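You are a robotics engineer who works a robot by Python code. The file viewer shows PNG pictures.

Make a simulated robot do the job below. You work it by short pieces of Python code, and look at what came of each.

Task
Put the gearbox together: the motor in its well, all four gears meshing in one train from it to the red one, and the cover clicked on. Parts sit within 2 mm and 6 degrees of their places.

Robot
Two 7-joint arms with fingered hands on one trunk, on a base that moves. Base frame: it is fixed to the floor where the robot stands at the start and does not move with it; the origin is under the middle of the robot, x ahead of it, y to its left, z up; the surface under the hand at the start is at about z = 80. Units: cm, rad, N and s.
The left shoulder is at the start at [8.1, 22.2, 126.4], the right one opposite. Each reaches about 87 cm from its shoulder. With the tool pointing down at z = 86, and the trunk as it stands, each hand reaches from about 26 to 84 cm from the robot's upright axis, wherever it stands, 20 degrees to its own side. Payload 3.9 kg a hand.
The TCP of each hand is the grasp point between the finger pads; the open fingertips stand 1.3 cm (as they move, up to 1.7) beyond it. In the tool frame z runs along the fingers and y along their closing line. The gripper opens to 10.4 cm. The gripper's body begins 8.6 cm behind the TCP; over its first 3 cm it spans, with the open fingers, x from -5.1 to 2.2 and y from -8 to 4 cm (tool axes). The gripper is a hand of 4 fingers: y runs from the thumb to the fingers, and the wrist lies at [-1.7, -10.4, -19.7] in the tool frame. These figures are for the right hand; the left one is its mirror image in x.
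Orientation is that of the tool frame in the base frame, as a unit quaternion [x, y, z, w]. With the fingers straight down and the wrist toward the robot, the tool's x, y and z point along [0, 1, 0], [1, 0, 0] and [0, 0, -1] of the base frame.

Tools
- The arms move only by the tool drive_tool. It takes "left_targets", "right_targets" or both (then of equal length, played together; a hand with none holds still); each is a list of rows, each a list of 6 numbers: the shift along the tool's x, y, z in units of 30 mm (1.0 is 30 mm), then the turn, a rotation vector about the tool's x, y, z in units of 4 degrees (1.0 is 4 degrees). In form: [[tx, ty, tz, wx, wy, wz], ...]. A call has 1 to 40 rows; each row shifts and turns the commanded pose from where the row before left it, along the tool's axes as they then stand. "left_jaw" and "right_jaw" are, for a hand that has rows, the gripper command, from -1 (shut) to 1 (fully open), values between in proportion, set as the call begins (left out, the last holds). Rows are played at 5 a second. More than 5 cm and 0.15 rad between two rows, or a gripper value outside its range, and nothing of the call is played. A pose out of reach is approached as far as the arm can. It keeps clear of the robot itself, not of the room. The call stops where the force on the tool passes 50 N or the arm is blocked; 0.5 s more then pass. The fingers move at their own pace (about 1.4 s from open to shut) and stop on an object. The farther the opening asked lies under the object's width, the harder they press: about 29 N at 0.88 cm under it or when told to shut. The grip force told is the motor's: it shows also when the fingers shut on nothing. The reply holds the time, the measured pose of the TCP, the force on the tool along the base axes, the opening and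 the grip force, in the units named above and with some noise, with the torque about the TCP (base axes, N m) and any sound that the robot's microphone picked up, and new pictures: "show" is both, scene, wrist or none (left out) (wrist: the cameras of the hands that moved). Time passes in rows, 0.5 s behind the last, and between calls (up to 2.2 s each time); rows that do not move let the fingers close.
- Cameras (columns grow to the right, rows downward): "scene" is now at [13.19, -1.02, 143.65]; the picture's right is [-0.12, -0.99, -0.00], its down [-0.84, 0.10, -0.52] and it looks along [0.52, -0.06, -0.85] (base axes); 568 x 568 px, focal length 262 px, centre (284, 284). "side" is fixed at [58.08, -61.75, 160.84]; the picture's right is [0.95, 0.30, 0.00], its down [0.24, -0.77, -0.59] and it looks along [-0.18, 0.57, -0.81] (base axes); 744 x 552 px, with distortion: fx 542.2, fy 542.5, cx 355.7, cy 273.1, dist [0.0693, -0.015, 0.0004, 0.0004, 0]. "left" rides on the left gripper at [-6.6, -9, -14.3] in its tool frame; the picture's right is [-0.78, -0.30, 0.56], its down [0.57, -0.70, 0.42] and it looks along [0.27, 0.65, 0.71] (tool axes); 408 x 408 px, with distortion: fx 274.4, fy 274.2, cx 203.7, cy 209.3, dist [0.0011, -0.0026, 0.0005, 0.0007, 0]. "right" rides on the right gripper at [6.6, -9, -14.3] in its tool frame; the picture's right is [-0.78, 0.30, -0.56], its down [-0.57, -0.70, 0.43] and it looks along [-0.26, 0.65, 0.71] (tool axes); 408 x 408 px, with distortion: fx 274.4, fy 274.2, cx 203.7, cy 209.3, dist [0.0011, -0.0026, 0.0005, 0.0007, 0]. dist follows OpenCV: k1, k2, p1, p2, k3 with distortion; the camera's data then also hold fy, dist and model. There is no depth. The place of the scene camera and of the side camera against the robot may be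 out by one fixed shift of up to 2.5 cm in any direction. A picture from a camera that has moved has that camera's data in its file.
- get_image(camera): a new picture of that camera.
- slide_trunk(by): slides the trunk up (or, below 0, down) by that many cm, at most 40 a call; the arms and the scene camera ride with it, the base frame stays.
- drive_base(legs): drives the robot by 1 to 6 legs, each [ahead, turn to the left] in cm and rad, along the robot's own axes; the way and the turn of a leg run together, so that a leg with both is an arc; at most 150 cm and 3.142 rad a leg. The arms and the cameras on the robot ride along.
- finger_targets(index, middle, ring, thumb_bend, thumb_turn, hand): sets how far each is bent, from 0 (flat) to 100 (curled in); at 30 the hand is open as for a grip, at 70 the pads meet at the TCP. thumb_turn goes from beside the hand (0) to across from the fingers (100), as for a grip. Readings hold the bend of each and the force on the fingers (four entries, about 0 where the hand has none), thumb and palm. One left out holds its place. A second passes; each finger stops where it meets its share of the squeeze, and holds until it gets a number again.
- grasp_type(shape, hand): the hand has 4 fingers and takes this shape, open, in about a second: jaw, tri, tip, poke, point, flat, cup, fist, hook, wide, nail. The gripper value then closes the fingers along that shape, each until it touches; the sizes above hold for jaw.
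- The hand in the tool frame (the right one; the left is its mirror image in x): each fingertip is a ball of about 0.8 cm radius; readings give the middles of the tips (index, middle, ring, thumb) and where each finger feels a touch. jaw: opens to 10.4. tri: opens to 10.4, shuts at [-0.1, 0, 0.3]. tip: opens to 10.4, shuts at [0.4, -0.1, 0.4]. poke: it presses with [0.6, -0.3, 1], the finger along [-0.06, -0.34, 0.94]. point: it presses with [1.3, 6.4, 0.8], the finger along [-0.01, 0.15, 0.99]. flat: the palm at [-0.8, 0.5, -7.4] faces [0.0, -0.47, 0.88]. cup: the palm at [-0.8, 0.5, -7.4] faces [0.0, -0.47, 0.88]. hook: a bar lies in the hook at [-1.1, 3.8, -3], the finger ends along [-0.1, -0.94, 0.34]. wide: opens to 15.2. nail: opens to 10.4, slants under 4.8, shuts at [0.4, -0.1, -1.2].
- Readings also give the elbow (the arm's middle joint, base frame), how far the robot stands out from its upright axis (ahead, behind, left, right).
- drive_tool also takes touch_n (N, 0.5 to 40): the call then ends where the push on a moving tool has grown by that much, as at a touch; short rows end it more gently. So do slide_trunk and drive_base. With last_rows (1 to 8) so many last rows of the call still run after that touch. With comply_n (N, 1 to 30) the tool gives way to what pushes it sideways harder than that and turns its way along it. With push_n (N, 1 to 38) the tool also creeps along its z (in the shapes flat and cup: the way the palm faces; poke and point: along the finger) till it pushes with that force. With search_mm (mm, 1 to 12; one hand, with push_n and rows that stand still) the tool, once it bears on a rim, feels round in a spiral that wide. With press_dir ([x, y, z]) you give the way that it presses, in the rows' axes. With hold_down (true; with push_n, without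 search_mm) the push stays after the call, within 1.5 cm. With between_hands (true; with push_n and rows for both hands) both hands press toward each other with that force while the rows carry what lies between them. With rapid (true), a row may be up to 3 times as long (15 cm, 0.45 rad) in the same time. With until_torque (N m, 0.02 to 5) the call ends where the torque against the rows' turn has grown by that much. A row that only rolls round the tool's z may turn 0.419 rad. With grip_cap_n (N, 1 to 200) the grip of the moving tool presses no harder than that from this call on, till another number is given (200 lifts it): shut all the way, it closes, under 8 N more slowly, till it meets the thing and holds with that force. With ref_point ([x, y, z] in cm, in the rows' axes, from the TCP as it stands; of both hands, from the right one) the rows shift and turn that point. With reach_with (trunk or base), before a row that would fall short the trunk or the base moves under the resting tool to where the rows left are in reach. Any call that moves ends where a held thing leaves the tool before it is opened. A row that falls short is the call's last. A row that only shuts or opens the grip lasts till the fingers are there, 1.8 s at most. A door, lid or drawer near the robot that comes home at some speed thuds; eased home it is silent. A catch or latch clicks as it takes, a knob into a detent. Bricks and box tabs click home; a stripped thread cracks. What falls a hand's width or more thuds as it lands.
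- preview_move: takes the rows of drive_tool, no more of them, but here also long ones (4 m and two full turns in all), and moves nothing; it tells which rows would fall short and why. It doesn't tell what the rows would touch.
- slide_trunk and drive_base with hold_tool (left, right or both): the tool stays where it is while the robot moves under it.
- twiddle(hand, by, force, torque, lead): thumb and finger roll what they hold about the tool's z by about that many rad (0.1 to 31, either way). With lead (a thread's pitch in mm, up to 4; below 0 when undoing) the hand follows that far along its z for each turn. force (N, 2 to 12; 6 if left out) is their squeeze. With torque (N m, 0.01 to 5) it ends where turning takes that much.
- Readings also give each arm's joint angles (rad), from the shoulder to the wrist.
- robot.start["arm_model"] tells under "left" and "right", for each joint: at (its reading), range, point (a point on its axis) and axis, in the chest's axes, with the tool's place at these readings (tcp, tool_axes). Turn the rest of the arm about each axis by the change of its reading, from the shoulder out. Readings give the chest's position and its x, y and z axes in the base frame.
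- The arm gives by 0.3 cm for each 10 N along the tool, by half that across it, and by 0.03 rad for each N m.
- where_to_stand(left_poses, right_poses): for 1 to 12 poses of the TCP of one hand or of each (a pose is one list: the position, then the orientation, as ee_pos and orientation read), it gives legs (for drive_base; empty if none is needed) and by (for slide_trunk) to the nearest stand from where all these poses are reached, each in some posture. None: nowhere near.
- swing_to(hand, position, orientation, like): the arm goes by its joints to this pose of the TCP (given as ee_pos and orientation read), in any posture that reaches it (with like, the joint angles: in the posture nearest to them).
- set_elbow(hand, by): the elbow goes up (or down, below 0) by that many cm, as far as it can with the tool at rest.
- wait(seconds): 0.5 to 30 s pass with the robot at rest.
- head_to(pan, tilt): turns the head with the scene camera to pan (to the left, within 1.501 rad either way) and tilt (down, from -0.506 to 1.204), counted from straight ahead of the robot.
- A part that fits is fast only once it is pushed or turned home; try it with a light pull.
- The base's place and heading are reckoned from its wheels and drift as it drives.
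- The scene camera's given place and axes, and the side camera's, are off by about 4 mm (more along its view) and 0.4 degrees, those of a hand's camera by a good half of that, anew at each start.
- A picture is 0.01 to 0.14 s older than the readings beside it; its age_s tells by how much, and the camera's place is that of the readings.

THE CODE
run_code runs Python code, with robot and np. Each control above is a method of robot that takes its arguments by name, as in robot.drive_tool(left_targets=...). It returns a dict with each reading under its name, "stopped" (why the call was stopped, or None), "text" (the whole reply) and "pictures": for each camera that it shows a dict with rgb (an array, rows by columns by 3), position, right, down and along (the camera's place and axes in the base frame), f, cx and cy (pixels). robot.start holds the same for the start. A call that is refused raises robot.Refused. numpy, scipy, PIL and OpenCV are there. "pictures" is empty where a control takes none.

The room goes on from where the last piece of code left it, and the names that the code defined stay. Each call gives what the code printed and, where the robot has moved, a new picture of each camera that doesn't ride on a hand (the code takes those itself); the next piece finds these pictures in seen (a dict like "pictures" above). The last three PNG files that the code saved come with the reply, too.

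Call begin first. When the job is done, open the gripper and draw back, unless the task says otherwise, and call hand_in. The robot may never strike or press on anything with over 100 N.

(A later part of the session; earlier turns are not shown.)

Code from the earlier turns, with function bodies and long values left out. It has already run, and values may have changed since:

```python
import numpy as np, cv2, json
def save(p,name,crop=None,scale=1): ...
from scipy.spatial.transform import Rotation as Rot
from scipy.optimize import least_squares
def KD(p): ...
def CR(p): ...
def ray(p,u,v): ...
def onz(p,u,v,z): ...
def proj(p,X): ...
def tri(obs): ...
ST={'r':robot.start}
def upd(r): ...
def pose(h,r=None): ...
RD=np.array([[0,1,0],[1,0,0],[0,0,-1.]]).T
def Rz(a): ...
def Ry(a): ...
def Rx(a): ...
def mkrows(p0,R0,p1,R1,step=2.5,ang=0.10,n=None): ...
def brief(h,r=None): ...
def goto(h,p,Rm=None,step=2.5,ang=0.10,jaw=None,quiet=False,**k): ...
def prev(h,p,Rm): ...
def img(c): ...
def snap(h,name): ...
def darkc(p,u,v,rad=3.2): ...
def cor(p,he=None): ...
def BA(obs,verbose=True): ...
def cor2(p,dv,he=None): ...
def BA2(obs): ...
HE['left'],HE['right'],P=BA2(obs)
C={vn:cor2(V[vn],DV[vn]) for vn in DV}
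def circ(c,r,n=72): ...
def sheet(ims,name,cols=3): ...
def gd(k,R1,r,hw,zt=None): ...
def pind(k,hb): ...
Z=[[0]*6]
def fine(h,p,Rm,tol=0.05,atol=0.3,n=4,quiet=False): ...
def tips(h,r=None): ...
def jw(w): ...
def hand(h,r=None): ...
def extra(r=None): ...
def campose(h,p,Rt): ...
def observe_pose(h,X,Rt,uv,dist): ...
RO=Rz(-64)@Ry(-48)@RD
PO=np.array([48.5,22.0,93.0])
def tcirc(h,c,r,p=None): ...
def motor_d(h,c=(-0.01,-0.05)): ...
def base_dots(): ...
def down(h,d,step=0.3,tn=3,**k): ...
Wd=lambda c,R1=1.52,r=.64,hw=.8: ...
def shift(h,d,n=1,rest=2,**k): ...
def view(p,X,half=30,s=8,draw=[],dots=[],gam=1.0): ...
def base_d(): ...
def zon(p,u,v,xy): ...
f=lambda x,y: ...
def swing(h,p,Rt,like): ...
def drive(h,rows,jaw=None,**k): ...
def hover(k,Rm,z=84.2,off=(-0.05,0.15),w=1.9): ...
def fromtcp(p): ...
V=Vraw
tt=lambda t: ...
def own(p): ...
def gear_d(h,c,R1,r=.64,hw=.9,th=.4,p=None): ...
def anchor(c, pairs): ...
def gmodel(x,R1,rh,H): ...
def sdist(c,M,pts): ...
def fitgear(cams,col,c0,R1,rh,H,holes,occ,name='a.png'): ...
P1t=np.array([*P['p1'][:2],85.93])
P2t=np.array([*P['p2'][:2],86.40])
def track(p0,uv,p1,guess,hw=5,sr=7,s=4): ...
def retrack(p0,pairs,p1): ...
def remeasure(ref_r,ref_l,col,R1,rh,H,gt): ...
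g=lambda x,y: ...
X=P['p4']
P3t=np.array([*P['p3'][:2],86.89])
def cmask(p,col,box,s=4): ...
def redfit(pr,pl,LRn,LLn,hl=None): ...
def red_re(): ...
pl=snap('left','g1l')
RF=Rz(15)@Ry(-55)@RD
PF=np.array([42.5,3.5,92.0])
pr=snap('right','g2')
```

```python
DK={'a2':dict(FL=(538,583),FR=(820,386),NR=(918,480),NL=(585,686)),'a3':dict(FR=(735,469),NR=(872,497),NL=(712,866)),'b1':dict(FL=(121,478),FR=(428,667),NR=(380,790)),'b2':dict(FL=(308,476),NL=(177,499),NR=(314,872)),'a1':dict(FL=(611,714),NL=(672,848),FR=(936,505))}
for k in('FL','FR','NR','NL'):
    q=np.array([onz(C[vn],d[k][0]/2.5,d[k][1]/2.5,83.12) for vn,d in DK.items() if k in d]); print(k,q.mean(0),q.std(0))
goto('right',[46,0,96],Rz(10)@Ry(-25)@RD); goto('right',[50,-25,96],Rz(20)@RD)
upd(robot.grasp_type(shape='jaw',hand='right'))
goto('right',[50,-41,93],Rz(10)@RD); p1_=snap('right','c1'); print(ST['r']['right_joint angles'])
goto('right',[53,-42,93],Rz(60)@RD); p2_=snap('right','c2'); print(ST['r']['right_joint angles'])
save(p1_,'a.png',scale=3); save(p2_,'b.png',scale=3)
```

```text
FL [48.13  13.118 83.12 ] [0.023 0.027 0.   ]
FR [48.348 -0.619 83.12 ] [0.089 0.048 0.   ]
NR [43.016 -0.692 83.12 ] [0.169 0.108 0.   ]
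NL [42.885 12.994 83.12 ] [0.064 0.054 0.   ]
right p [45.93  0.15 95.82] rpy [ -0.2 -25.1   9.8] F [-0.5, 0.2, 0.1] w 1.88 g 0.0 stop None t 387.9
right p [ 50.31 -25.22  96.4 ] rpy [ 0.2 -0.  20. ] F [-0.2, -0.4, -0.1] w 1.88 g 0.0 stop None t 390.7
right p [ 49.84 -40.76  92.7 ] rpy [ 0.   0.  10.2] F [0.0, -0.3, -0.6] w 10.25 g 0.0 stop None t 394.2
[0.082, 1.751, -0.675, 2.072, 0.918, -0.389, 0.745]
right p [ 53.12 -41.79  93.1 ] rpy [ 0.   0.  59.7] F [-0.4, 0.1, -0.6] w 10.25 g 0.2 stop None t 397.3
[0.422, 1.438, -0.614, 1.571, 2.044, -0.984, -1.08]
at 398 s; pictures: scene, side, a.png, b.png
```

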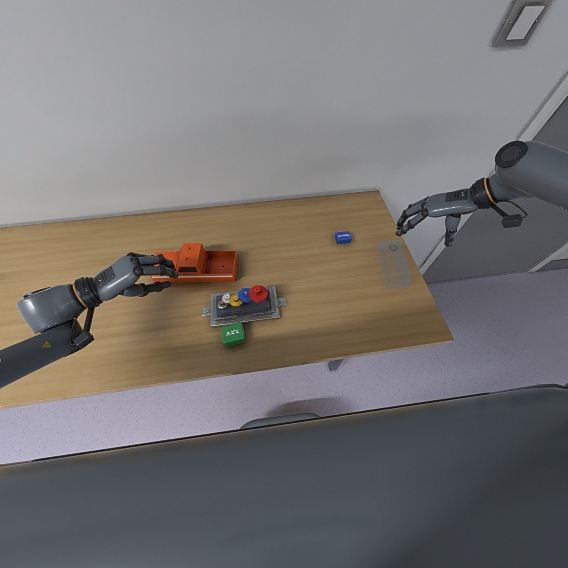

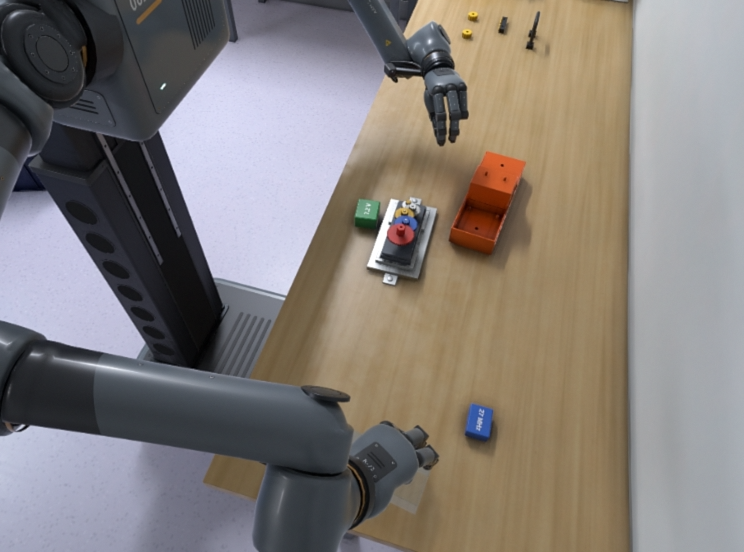

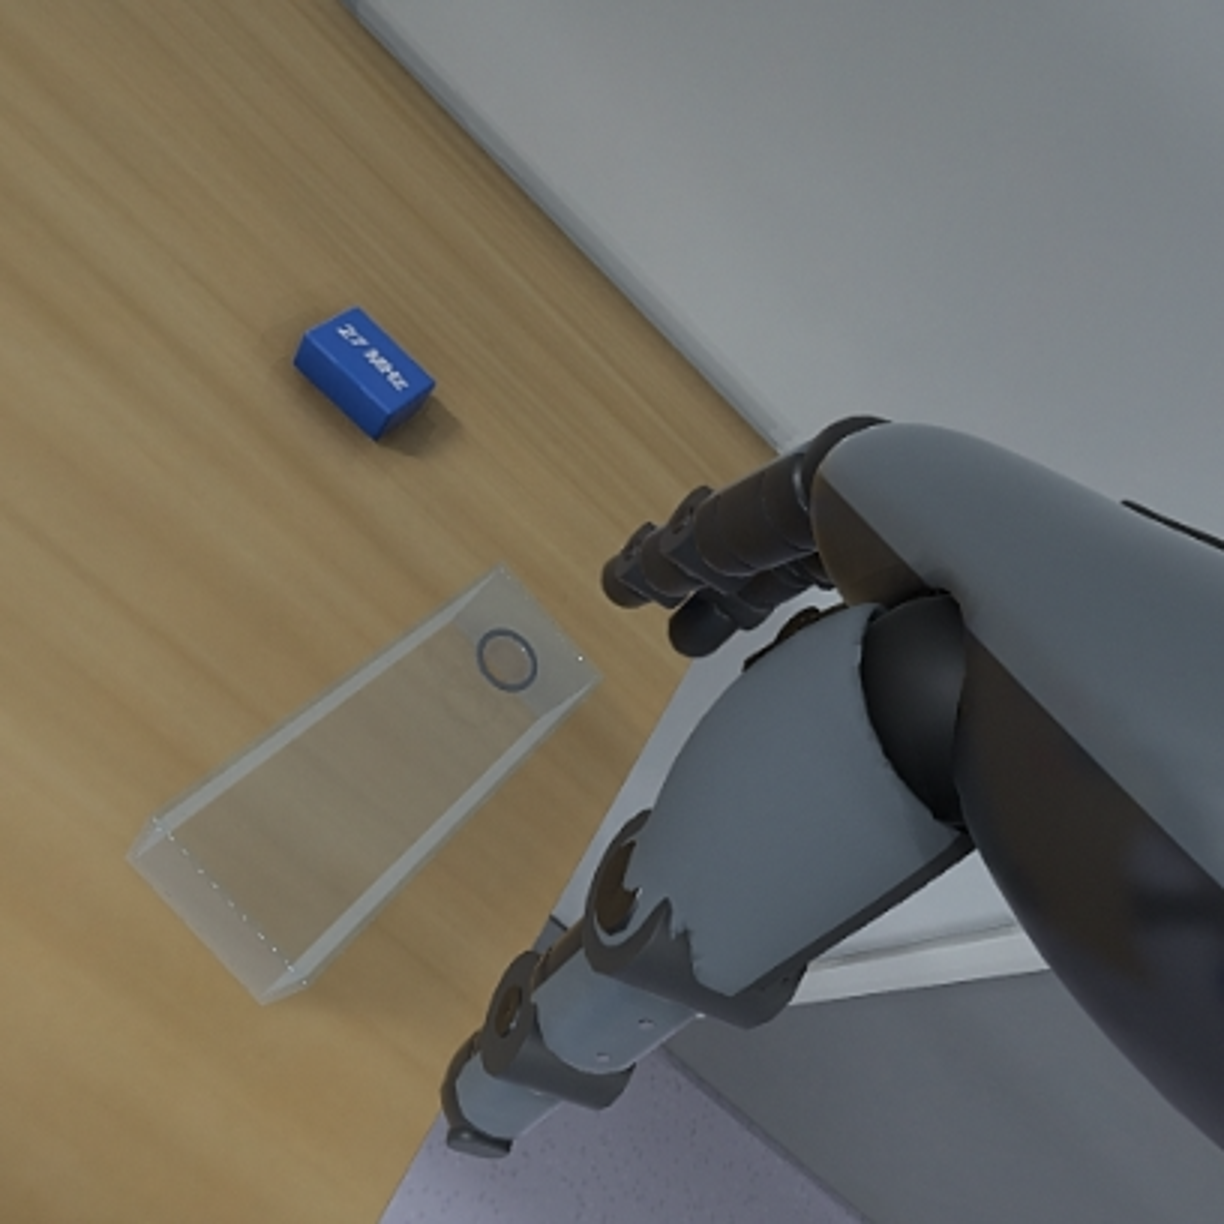

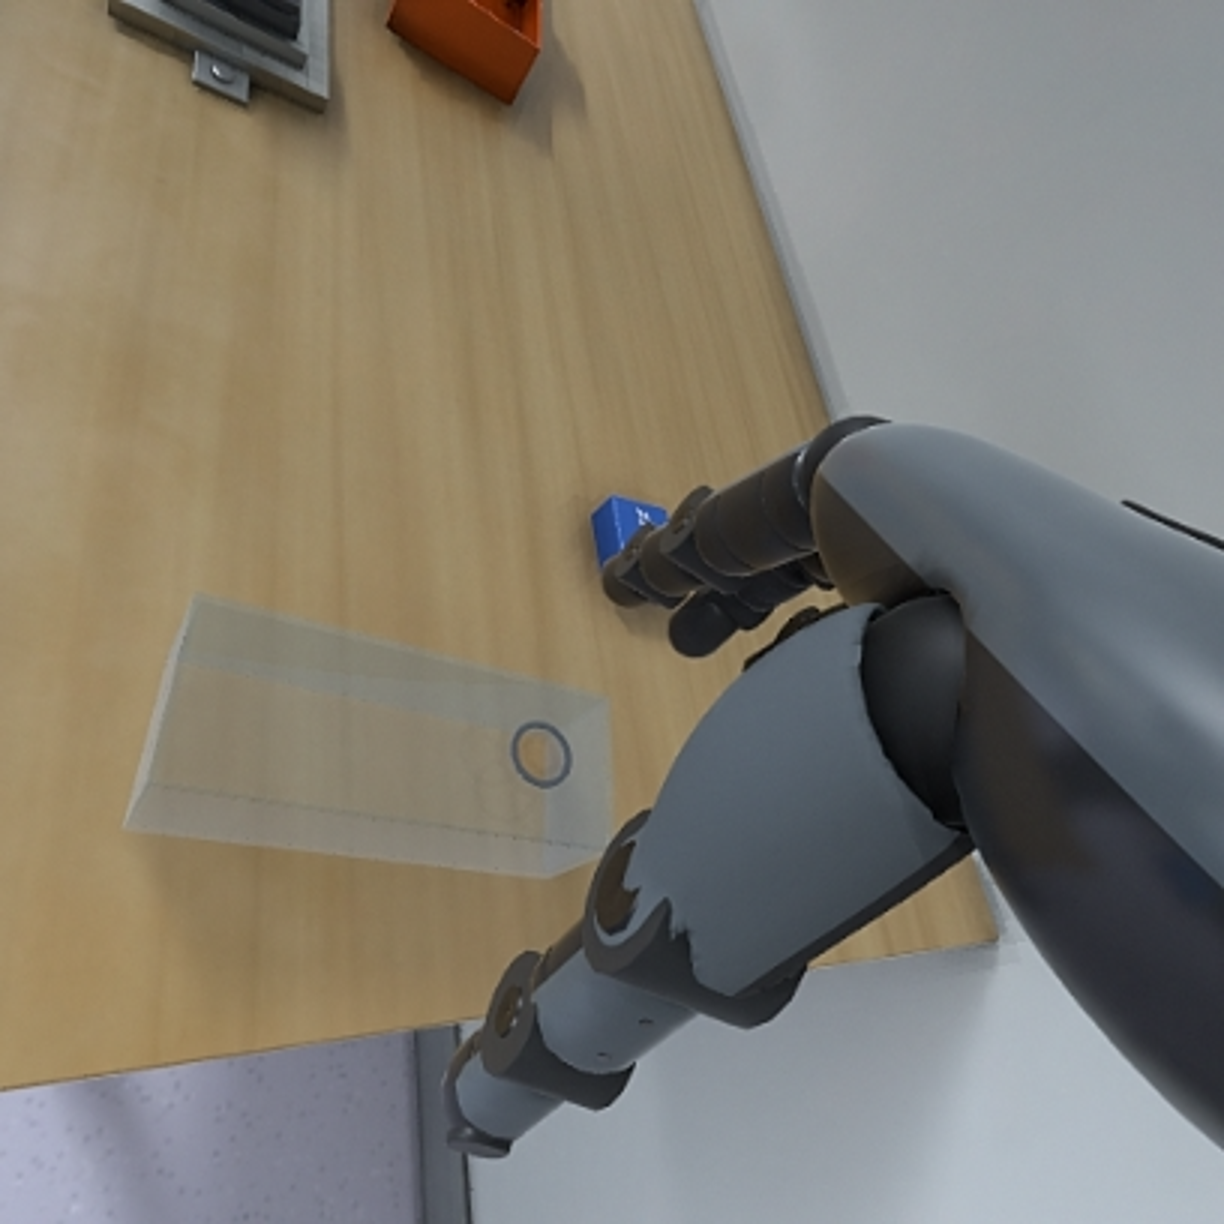

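```python
CO={'c1':{(1,1,1):(502,563),(1,-1,1):(602,679),(-1,1,1):(156,818),(-1,-1,1):(303,985),(-1,1,0):(126,857),(-1,-1,0):(263,1004),'r':(507,660)},
'c2':{(-1,1,1):(198,593),(1,1,1):(610,697),(1,-1,1):(612,846),(-1,-1,1):(148,783),(-1,-1,0):(122,828),(1,-1,0):(548,878),'r':(541,754)}}
def cpt(x,k):
    l=np.array([x[6],x[7],x[5]]) if k=='r' else np.array([k[0]*x[3]/2,k[1]*x[4]/2,k[2]*x[5]])
    return np.array([x[0],x[1],80.03])+Rz(x[2])@l
for nm,cf in(('cor',cor),('own',own)):
    def f(x):
        r=[]
        for i,(vn,d) in enumerate(CO.items()):
            c=cf(V[vn]); 
            for k,q in d.items(): r.append((proj(c,cpt(x,k))+x[8+2*i:10+2*i]-np.array(q)/3)/0.5)
        return np.r_[np.concatenate(r),x[8:]/1.5]
    s=least_squares(f,[53,-38,0,14,5.7,4.6,4,0,0,0,0,0]); print(nm,s.x,np.sqrt(np.mean(s.fun**2)))
    if nm=='cor': xc1=s.x
xc=s.x
FL,FR,NR,NL=[np.array(q) for q in[(48.13,13.12),(48.35,-0.62),(43.06,-0.70),(42.87,13.0)]]
dc=(FL+FR+NR+NL)/4; e=(FR-FL+NR-NL)/2; print('deck centre',dc,'dir',np.degrees(np.arctan2(e[1],e[0])),'L',np.linalg.norm(e),'W',np.linalg.norm((FL-NL+FR-NR)/2))
ax_=e/np.linalg.norm(e); print('p4 in deck frame',(P['p4'][:2]-dc)@ax_,(P['p4'][:2]-dc)@np.array([-ax_[1],ax_[0]]))
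```

```text
cor [ 52.668 -37.543  -7.307  13.977   5.55    4.412   4.22    0.041  -0.882  -0.884  -0.415  -1.298] 0.984753938528005
own [ 52.692 -37.654  -7.37   14.126   5.586   4.419   4.26    0.043   0.673   0.447   0.847  -1.606] 0.9598011064563554
deck centre [45.603  6.2  ] dir -89.14396786952665 L 13.721531437853429 W 5.275947782152514
p4 in deck frame 4.102381009748514 0.11104647062018602
at 398 s; pictures: none, as the robot has not moved
```

```python
cy=-7.35; cc=np.array([52.68,-37.62,0]); CL,CW,CH=14.08,5.58,4.42
Rm=Rz(cy+90)@RD; t=cc-Rm@np.array([-0.05,0,0])
print(prev('right',t+[0,0,83.4],Rm))
upd(robot.grasp_type(shape='tri',hand='right'))
goto('right',t+[0,0,89],Rm,jaw=jw(7.6)); fine('right',t+[0,0,86.5],Rm,tol=0.15,atol=0.5,n=2); print(ST['r']['right_joint angles'],ST['r']['right_elbow']); hand('right')
def box_d(c,Rb,L=CL,W=CW,H=CH,ring=4.22):
    f=lambda q:np.array(c)+np.array(q)@Rb.T
    sq=np.array([[1,1],[1,-1],[-1,-1],[-1,1],[1,1]])*[L/2,W/2]
    out=[f(np.c_[sq,np.zeros(5)]),f(np.c_[sq,np.full(5,H)])]+[f([[*q,0],[*q,H]]) for q in sq[:4]]+[f(circ([ring,0.04,H],1.05))]
    return out
pr=snap('right','c3'); 
sheet([view(own(pr),(190,270),135,4,box_d(cc+[0,0,80.03],Rz(cy)),[tips('right')])],'a.png')
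```

```text
every row is in reach
right fingertips at the last pose, as now bent (base frame): [[52.0, -31.8, 83.0], [54.3, -32.0, 82.9], [56.7, -32.4, 83.3], [51.7, -43.8, 83.2]]
right p [ 52.39 -37.93  88.93] rpy [ 0.1 -0.2 82.9] F [0.4, -0.3, 0.3] w 7.56 g 0.0 stop None t 400.4
right p [ 52.72 -37.66  86.59] rpy [-0.3 -0.1 82.2] F [0.5, -0.6, -0.2] w 7.65 g 0.0 stop None t 402.1
[0.51, 1.185, -0.675, 1.395, 1.95, -1.194, -1.428] [19.8, -47.13, 117.7]
  tips [[1.1, 4.48, 0.5], [-1.06, 4.52, 0.25], [-2.99, -0.69, -5.4], [0.03, -4.65, 0.29]] ff [0.1, 0.0, 0.0, 0.0, 0.1, 0.1] w 7.65 g 0.0 meanF [-0.01, 0.32, -0.18] T [0.02, 0.01, 0.0]
at 403 s; pictures: scene, side, a.png
```

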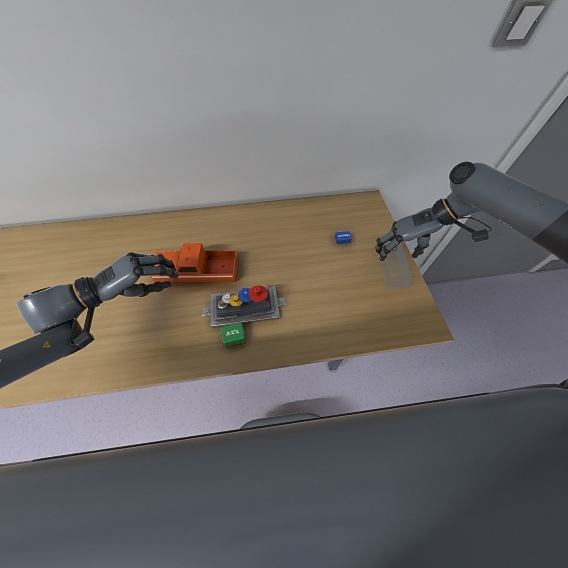

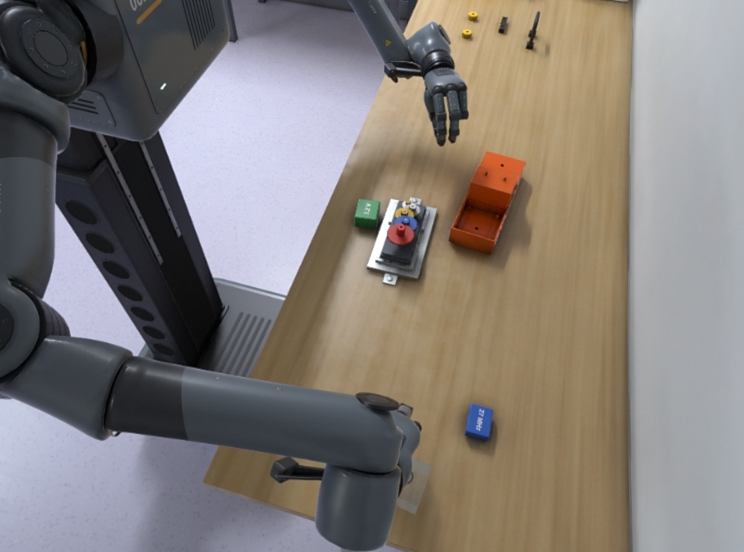

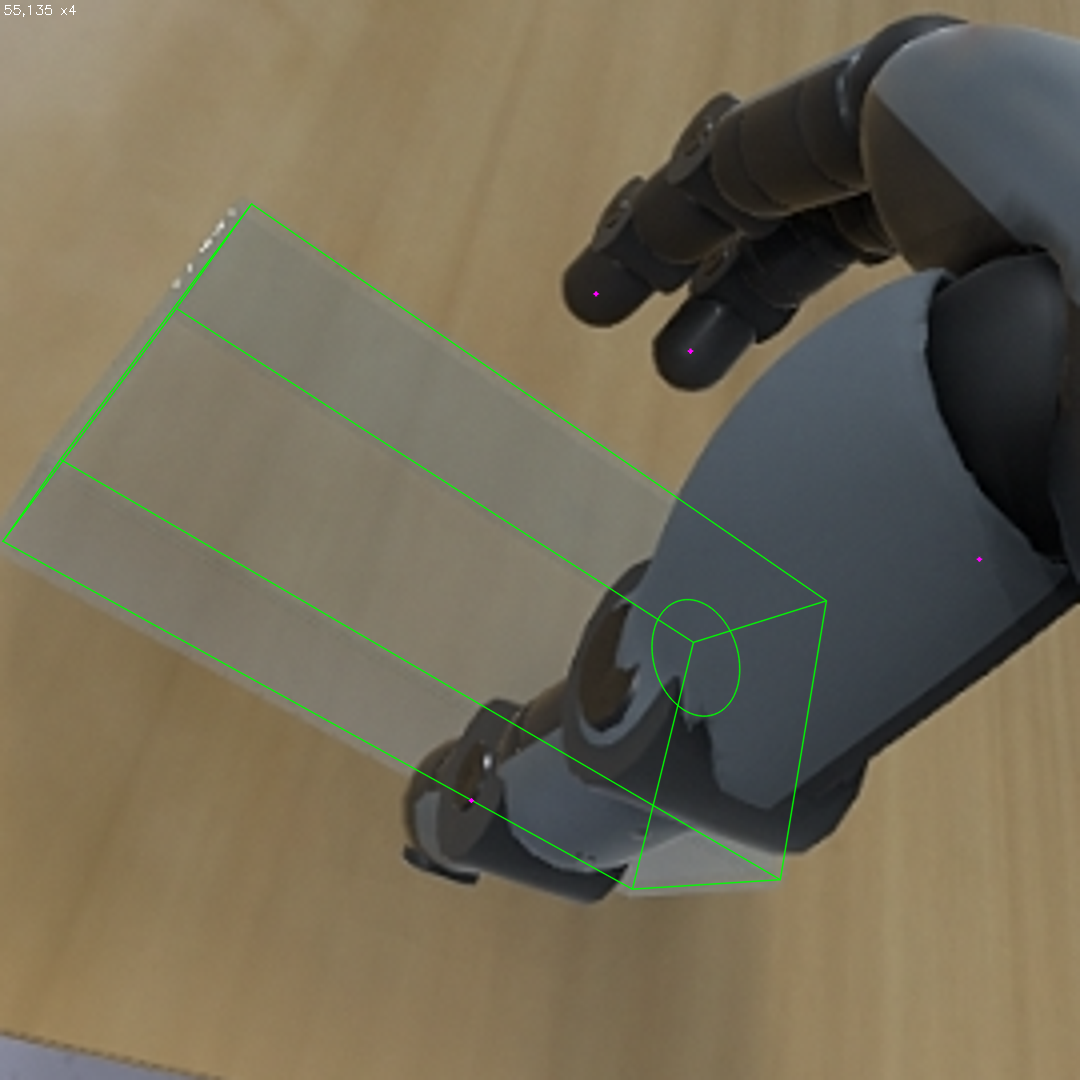

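```python
goto('right',t+[0,-0.05,84.2],Rm,step=0.6,touch_n=3); goto('right',t+[0,-0.05,83.5],Rm,step=0.3,touch_n=3)
r=drive('right',Z*3,jw(6.2),grip_cap_n=7); hand('right')
r=drive('right',Z*5,-1,grip_cap_n=7); hand('right'); extra(); brief('right')
r=drive('right',Z*4,-1,grip_cap_n=11); hand('right'); extra()
pr0=snap('right','c4')
r=down('right',-1.2,step=0.4,tn=None); hand('right'); extra()
upd(robot.wait(seconds=3)); pr=snap('right','c5'); hand('right'); extra(); brief('right')
sheet([view(own(p),(160,260),150,2) for p in(pr0,pr)],'a.png')
```

```text
right p [ 52.81 -37.66  84.15] rpy [ 0.2  0.1 82.8] F [-0.3, -0.2, -0.2] w 7.65 g 0.1 stop None t 404.3
right p [ 52.53 -37.56  83.57] rpy [ 0.1  0.1 82.8] F [0.4, 0.1, -0.7] w 7.65 g 0.0 stop None t 405.2
  tips [[1.03, 3.94, 0.35], [-1.11, 3.91, 0.36], [-2.99, -0.69, -5.4], [-0.01, -3.92, 0.31]] ff [0.1, 0.0, 0.1, 0.0, 0.0, 0.0] w 6.35 g 0.1 meanF [0.08, -0.26, -0.03] T [0.01, 0.0, 0.0]
  tips [[0.95, 3.38, 0.42], [-1.11, 3.34, 0.41], [-3.05, -0.7, -6.25], [0.01, -3.59, 0.31]] ff [3.4, 3.4, 0.1, 0.0, 6.7, 0.0] w 5.23 g 6.8 meanF [-0.15, -0.1, 0.09] T [-0.02, 0.01, -0.02]
  > right_touch: [[0.94, 2.62, 0.41], [-1.09, 2.73, 0.35], -, [0.0, -3.01, 0.29]]
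right p [ 52.53 -37.56  83.58] rpy [ 0.1  0.  82.8] F [0.1, 0.3, -1.4] w 5.23 g 6.8 stop None t 408.2
  tips [[0.95, 3.38, 0.42], [-1.11, 3.34, 0.41], [-2.94, -0.42, -6.39], [0.01, -3.59, 0.31]] ff [5.7, 5.6, 0.0, 0.1, 11.2, 0.0] w 5.11 g 11.1 meanF [-0.06, -0.23, 0.11] T [0.03, 0.0, 0.02]
  > right_touch: [[0.96, 2.68, 0.43], [-1.13, 2.69, 0.38], -, [-0.05, -2.98, 0.27]]
right p [ 52.66 -37.6   85.01] rpy [ 0.1  0.1 82.8] F [0.9, -0.6, 0.3] w 5.09 g 11.3 stop None t 410.9
  tips [[0.95, 3.38, 0.42], [-1.11, 3.34, 0.41], [-2.94, -0.42, -6.39], [0.01, -3.59, 0.31]] ff [5.6, 5.6, 0.0, 0.0, 11.4, 0.0] w 5.09 g 11.3 meanF None T [-0.01, 0.01, 0.03]
  > right_touch: [[0.98, 2.76, 0.4], [-1.08, 2.7, 0.45], -, [-0.02, -2.99, 0.33]]
  tips [[0.95, 3.38, 0.42], [-1.11, 3.34, 0.41], [-2.94, -0.42, -6.39], [0.01, -3.59, 0.31]] ff [5.6, 5.4, 0.1, 0.1, 11.0, 0.0] w 5.09 g 11.4 meanF [0.09, -0.05, -0.45] T [-0.03, -0.03, 0.0]
  > right_touch: [[1.01, 2.86, 0.47], [-1.15, 2.69, 0.38], -, [-0.02, -2.95, 0.29]]
right p [ 52.68 -37.57  84.98] rpy [ 0.1  0.1 82.8] F [0.3, 0.2, -0.7] w 5.09 g 11.4 stop None t 414.6
at 415 s; pictures: scene, side, a.png
```

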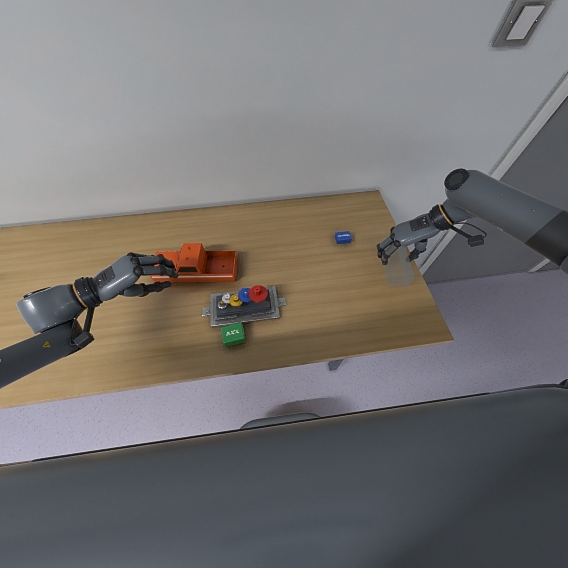

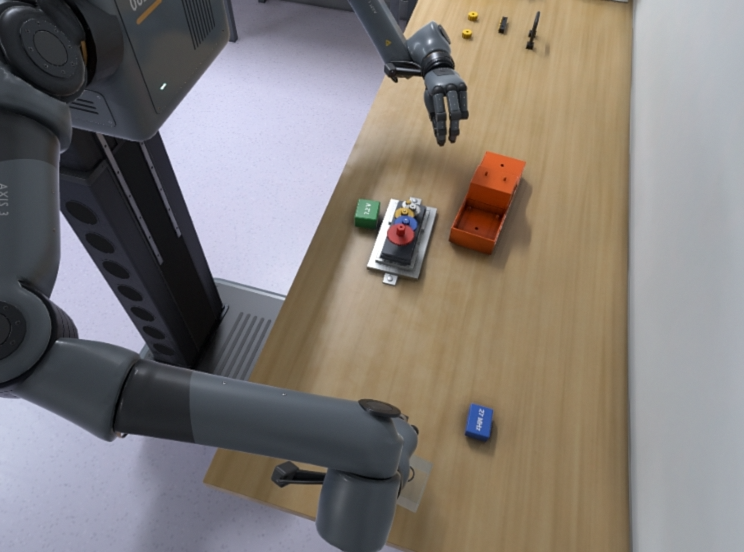

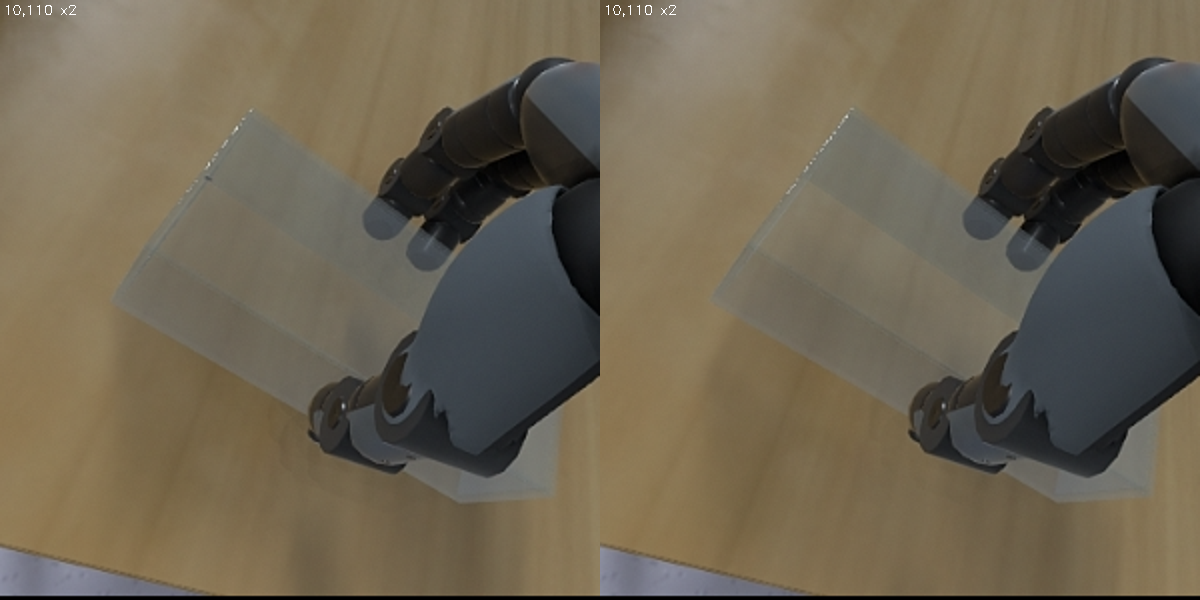

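```python
r=down('right',-9,step=1.5,tn=None)
Rm=Rz(0.85)@RD; ct=np.array([-0.1,-0.12,3.55]); t=np.array([dc[0]-0.15,dc[1]-0.1,0])-Rm@np.array([ct[0],ct[1],0])
print(prev('right',t+[0,0,94.5],Rm))
goto('right',[50,-18,94.8],Rz(30)@RD,step=1.8,ang=0.08); goto('right',t+[0,0,94.6],Rm,step=1.8,ang=0.08); fine('right',t+[0,0,92.8],Rm,tol=0.15,atol=0.5,n=2); hand('right'); extra(); print(ST['r']['right_joint angles'])
pr=snap('right','c6'); pl=snap('left','c6l')
save(pr,'a.png',(0,108,330,408),4); save(pl,'b.png',(208,90,408,340),5)
```

```text
right p [ 52.4  -37.55  94.09] rpy [ 0.1  0.1 82.8] F [0.6, 0.5, -0.9] w 5.09 g 10.4 stop None t 416.2
every row is in reach
right fingertips at the last pose, as now bent (base frame): [[49.0, 7.3, 93.9], [49.0, 5.2, 93.9], [45.3, 3.2, 100.7], [42.1, 6.2, 94.0]]
right p [ 50.28 -17.96  94.52] rpy [-0.1 -0.1 29.8] F [0.9, -0.2, 0.3] w 5.08 g 10.7 stop None t 419.1
right p [45.55  6.18 94.82] rpy [0.6 0.1 1.1] F [-0.1, -0.1, -0.5] w 5.08 g 10.7 stop None t 422.4
right p [45.57  6.12 92.84] rpy [-0.2 -0.1  0.6] F [-0.4, -0.2, -0.3] w 5.1 g 10.7 stop None t 423.4
  tips [[0.95, 3.38, 0.42], [-1.11, 3.34, 0.41], [-2.94, -0.42, -6.39], [0.11, -3.62, 0.35]] ff [5.7, 5.4, 0.0, 0.0, 11.2, 0.1] w 5.1 g 10.7 meanF [0.04, 0.42, -0.8] T [0.0, 0.02, -0.02]
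  > right_touch: [[1.03, 2.76, 0.43], [-1.07, 2.65, 0.36], -, [0.06, -2.99, 0.24]]
[0.637, 0.382, -1.22, 1.99, 0.079, -1.672, 1.412]
at 425 s; pictures: scene, side, a.png, b.png
```

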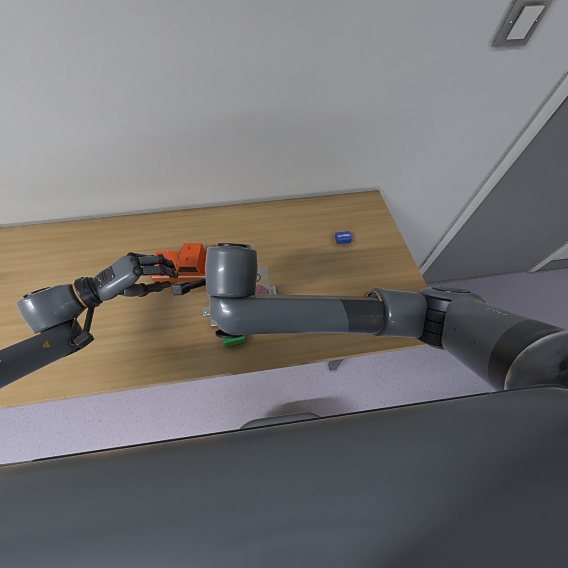

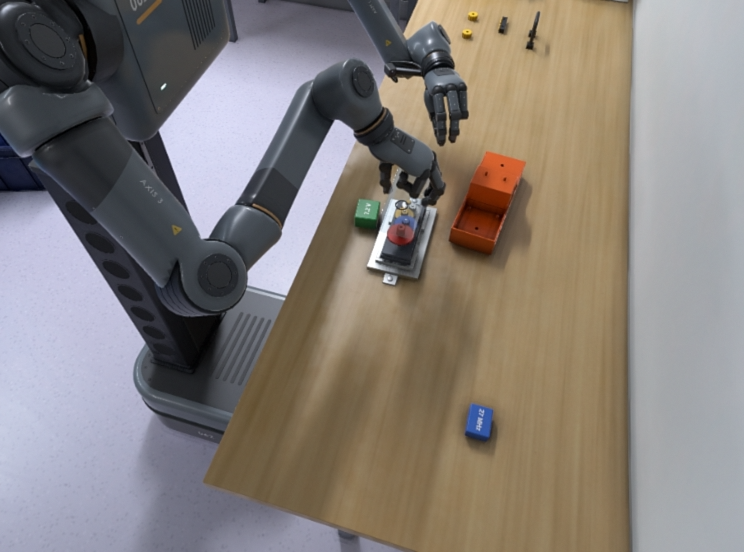

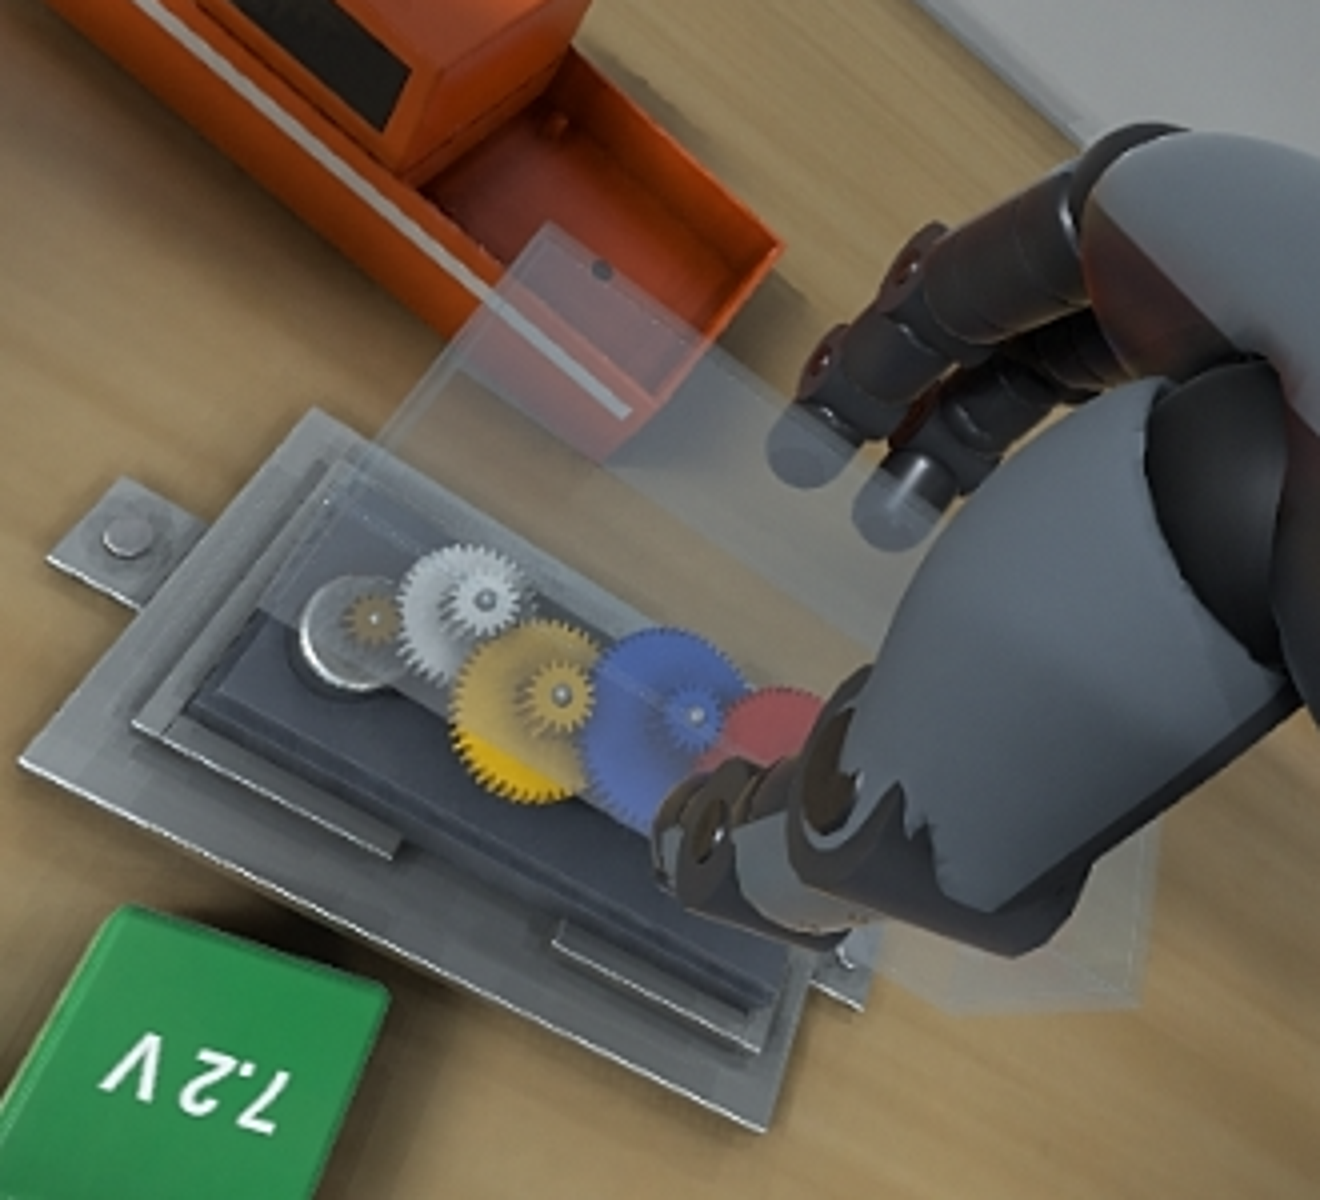

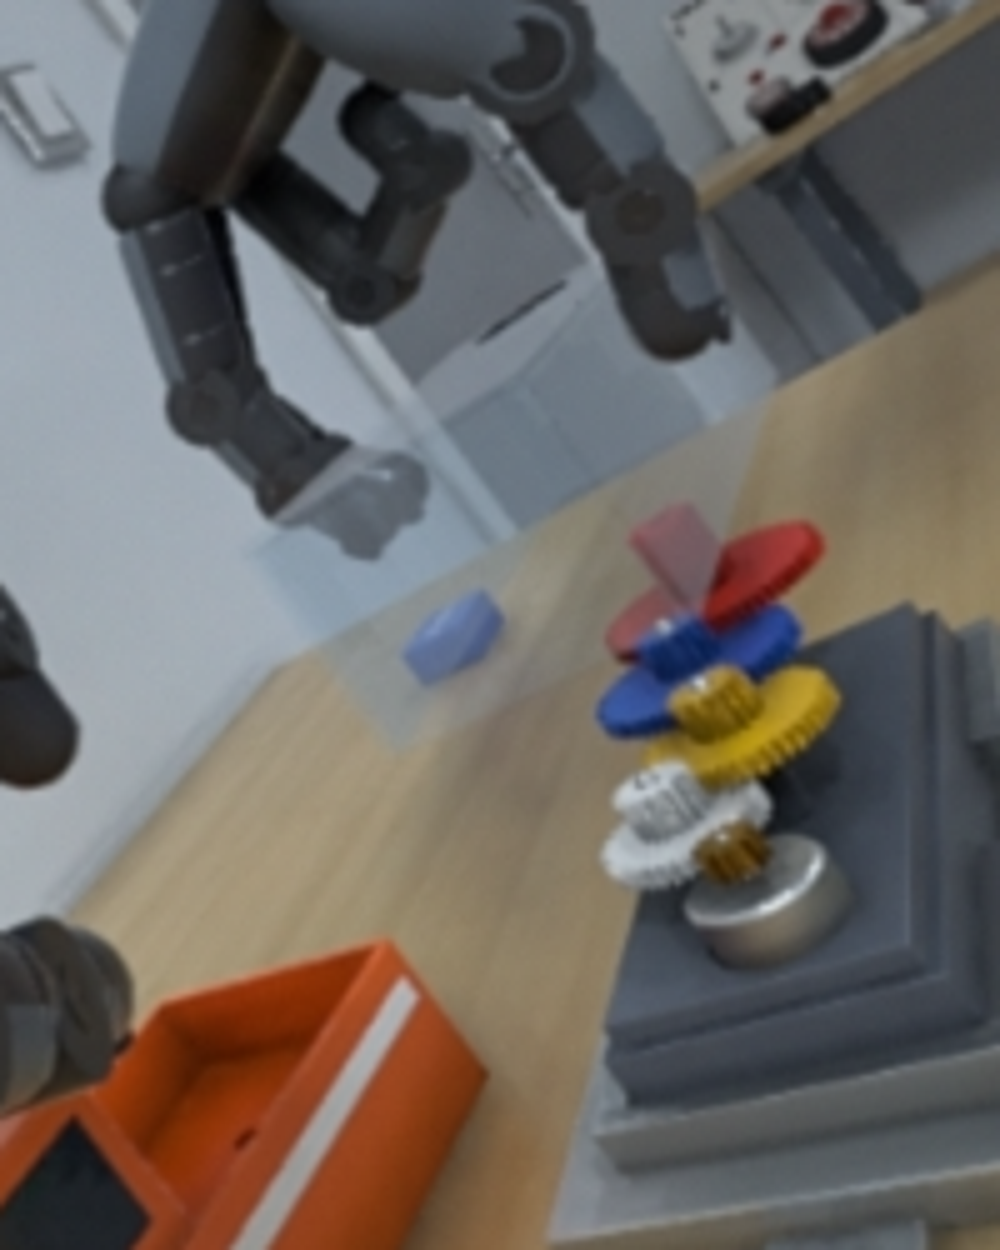

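```python
fr=lambda x,y:(x/4,108+y/4); fl=lambda x,y:(208+x/5,90+y/5)
Mt=np.array([45.03,11.46,85.1])
LR=[(P1t,fr(486,600)),(P2t,fr(561,694)),(P3t,fr(696,715)),(P['NL'],fr(20,762)),(P['NR'],fr(765,1130)),(P['FL'],fr(316,408))]
LL=[(P1t,fl(650,780)),(P2t,fl(703,685)),(P3t,fl(665,627)),(np.r_[NL,83.32],fl(912,946)),(np.r_[FL,83.32],fl(606,1033)),(np.r_[NR,83.32],fl(908,603))]
cr=anchor(cor(V['c6']),LR); cl=anchor(cor(V['c6l']),LL)
def cov(x,k):
    l=np.array([x[9],0.04,x[8]]) if k=='r' else np.array([k[0]*x[6]/2,k[1]*x[7]/2,k[2]*x[8]])
    return x[:3]+Rot.from_euler('xyz',x[3:6],degrees=True).as_matrix()@l
def fitcover(views,x0):
    def f(x):
        r=[(proj(c,cov(x,k))-q)/0.6 for c,d in views for k,q in d.items()]
        return np.r_[np.concatenate(r),(x[6:]-[14.15,5.66,4.42,4.2])/[.1,.05,.07,.1]]
    s=least_squares(f,x0); x=s.x; print('cover',x,'\nres',(s.fun[:-4]*0.6).round(1)); print('centre off',x[:2]-dc,'yaw off',x[5]+89.15); return x
tp,tR=pose('right')
CR_={(-1,1,1):fr(547,220),(-1,-1,0):fr(260,610),(1,-1,0):fr(953,1014),(1,-1,1):fr(1143,1005)}
CL_={(-1,1,1):fl(252,548),(-1,1,0):fl(400,755),(-1,-1,0):fl(700,615),'r':fl(523,310)}
xv=fitcover([(cr,CR_),(cl,CL_)],np.r_[tp+tR@ct,0,0,-89,14.15,5.66,4.42,4.2])
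def cov_d(x): return box_d(x[:3],Rot.from_euler('xyz',x[3:6],degrees=True).as_matrix(),*x[6:10])
deck=np.array([[*q,83.32] for q in(FL,FR,NR,NL,FL)])
sheet([view(cr,(165,265),135,5,cov_d(xv)+[deck])],'a.png'); sheet([view(cl,(320,225),95,6,cov_d(xv)+[deck])],'b.png')
```

```text
anchor [ 0.003 -0.001  0.002  0.086  0.197  0.161] res px [ 0.048 -0.323  0.077 -0.325 -0.266  0.243  0.167  0.079  0.119  0.262 -0.193  0.033]
anchor [ 0.001 -0.008  0.004  0.213  0.341  0.277] res px [-0.687  0.568 -0.637  0.8   -0.348  0.99   0.925 -0.484 -0.607 -0.815  1.166 -0.945]
cover [ 45.393   6.192  89.466  -0.127   0.026 -89.556  14.017   5.621   4.494   4.223] 
res [-0.1  1.  -0.4 -0.   0.2 -0.1  0.2  0.2 -1.   0.3 -0.6 -0.2  0.1  0.   0.   0.4]
centre off [-0.21  -0.008] yaw off -0.4064811525909562
at 425 s; pictures: a.png, b.png
```

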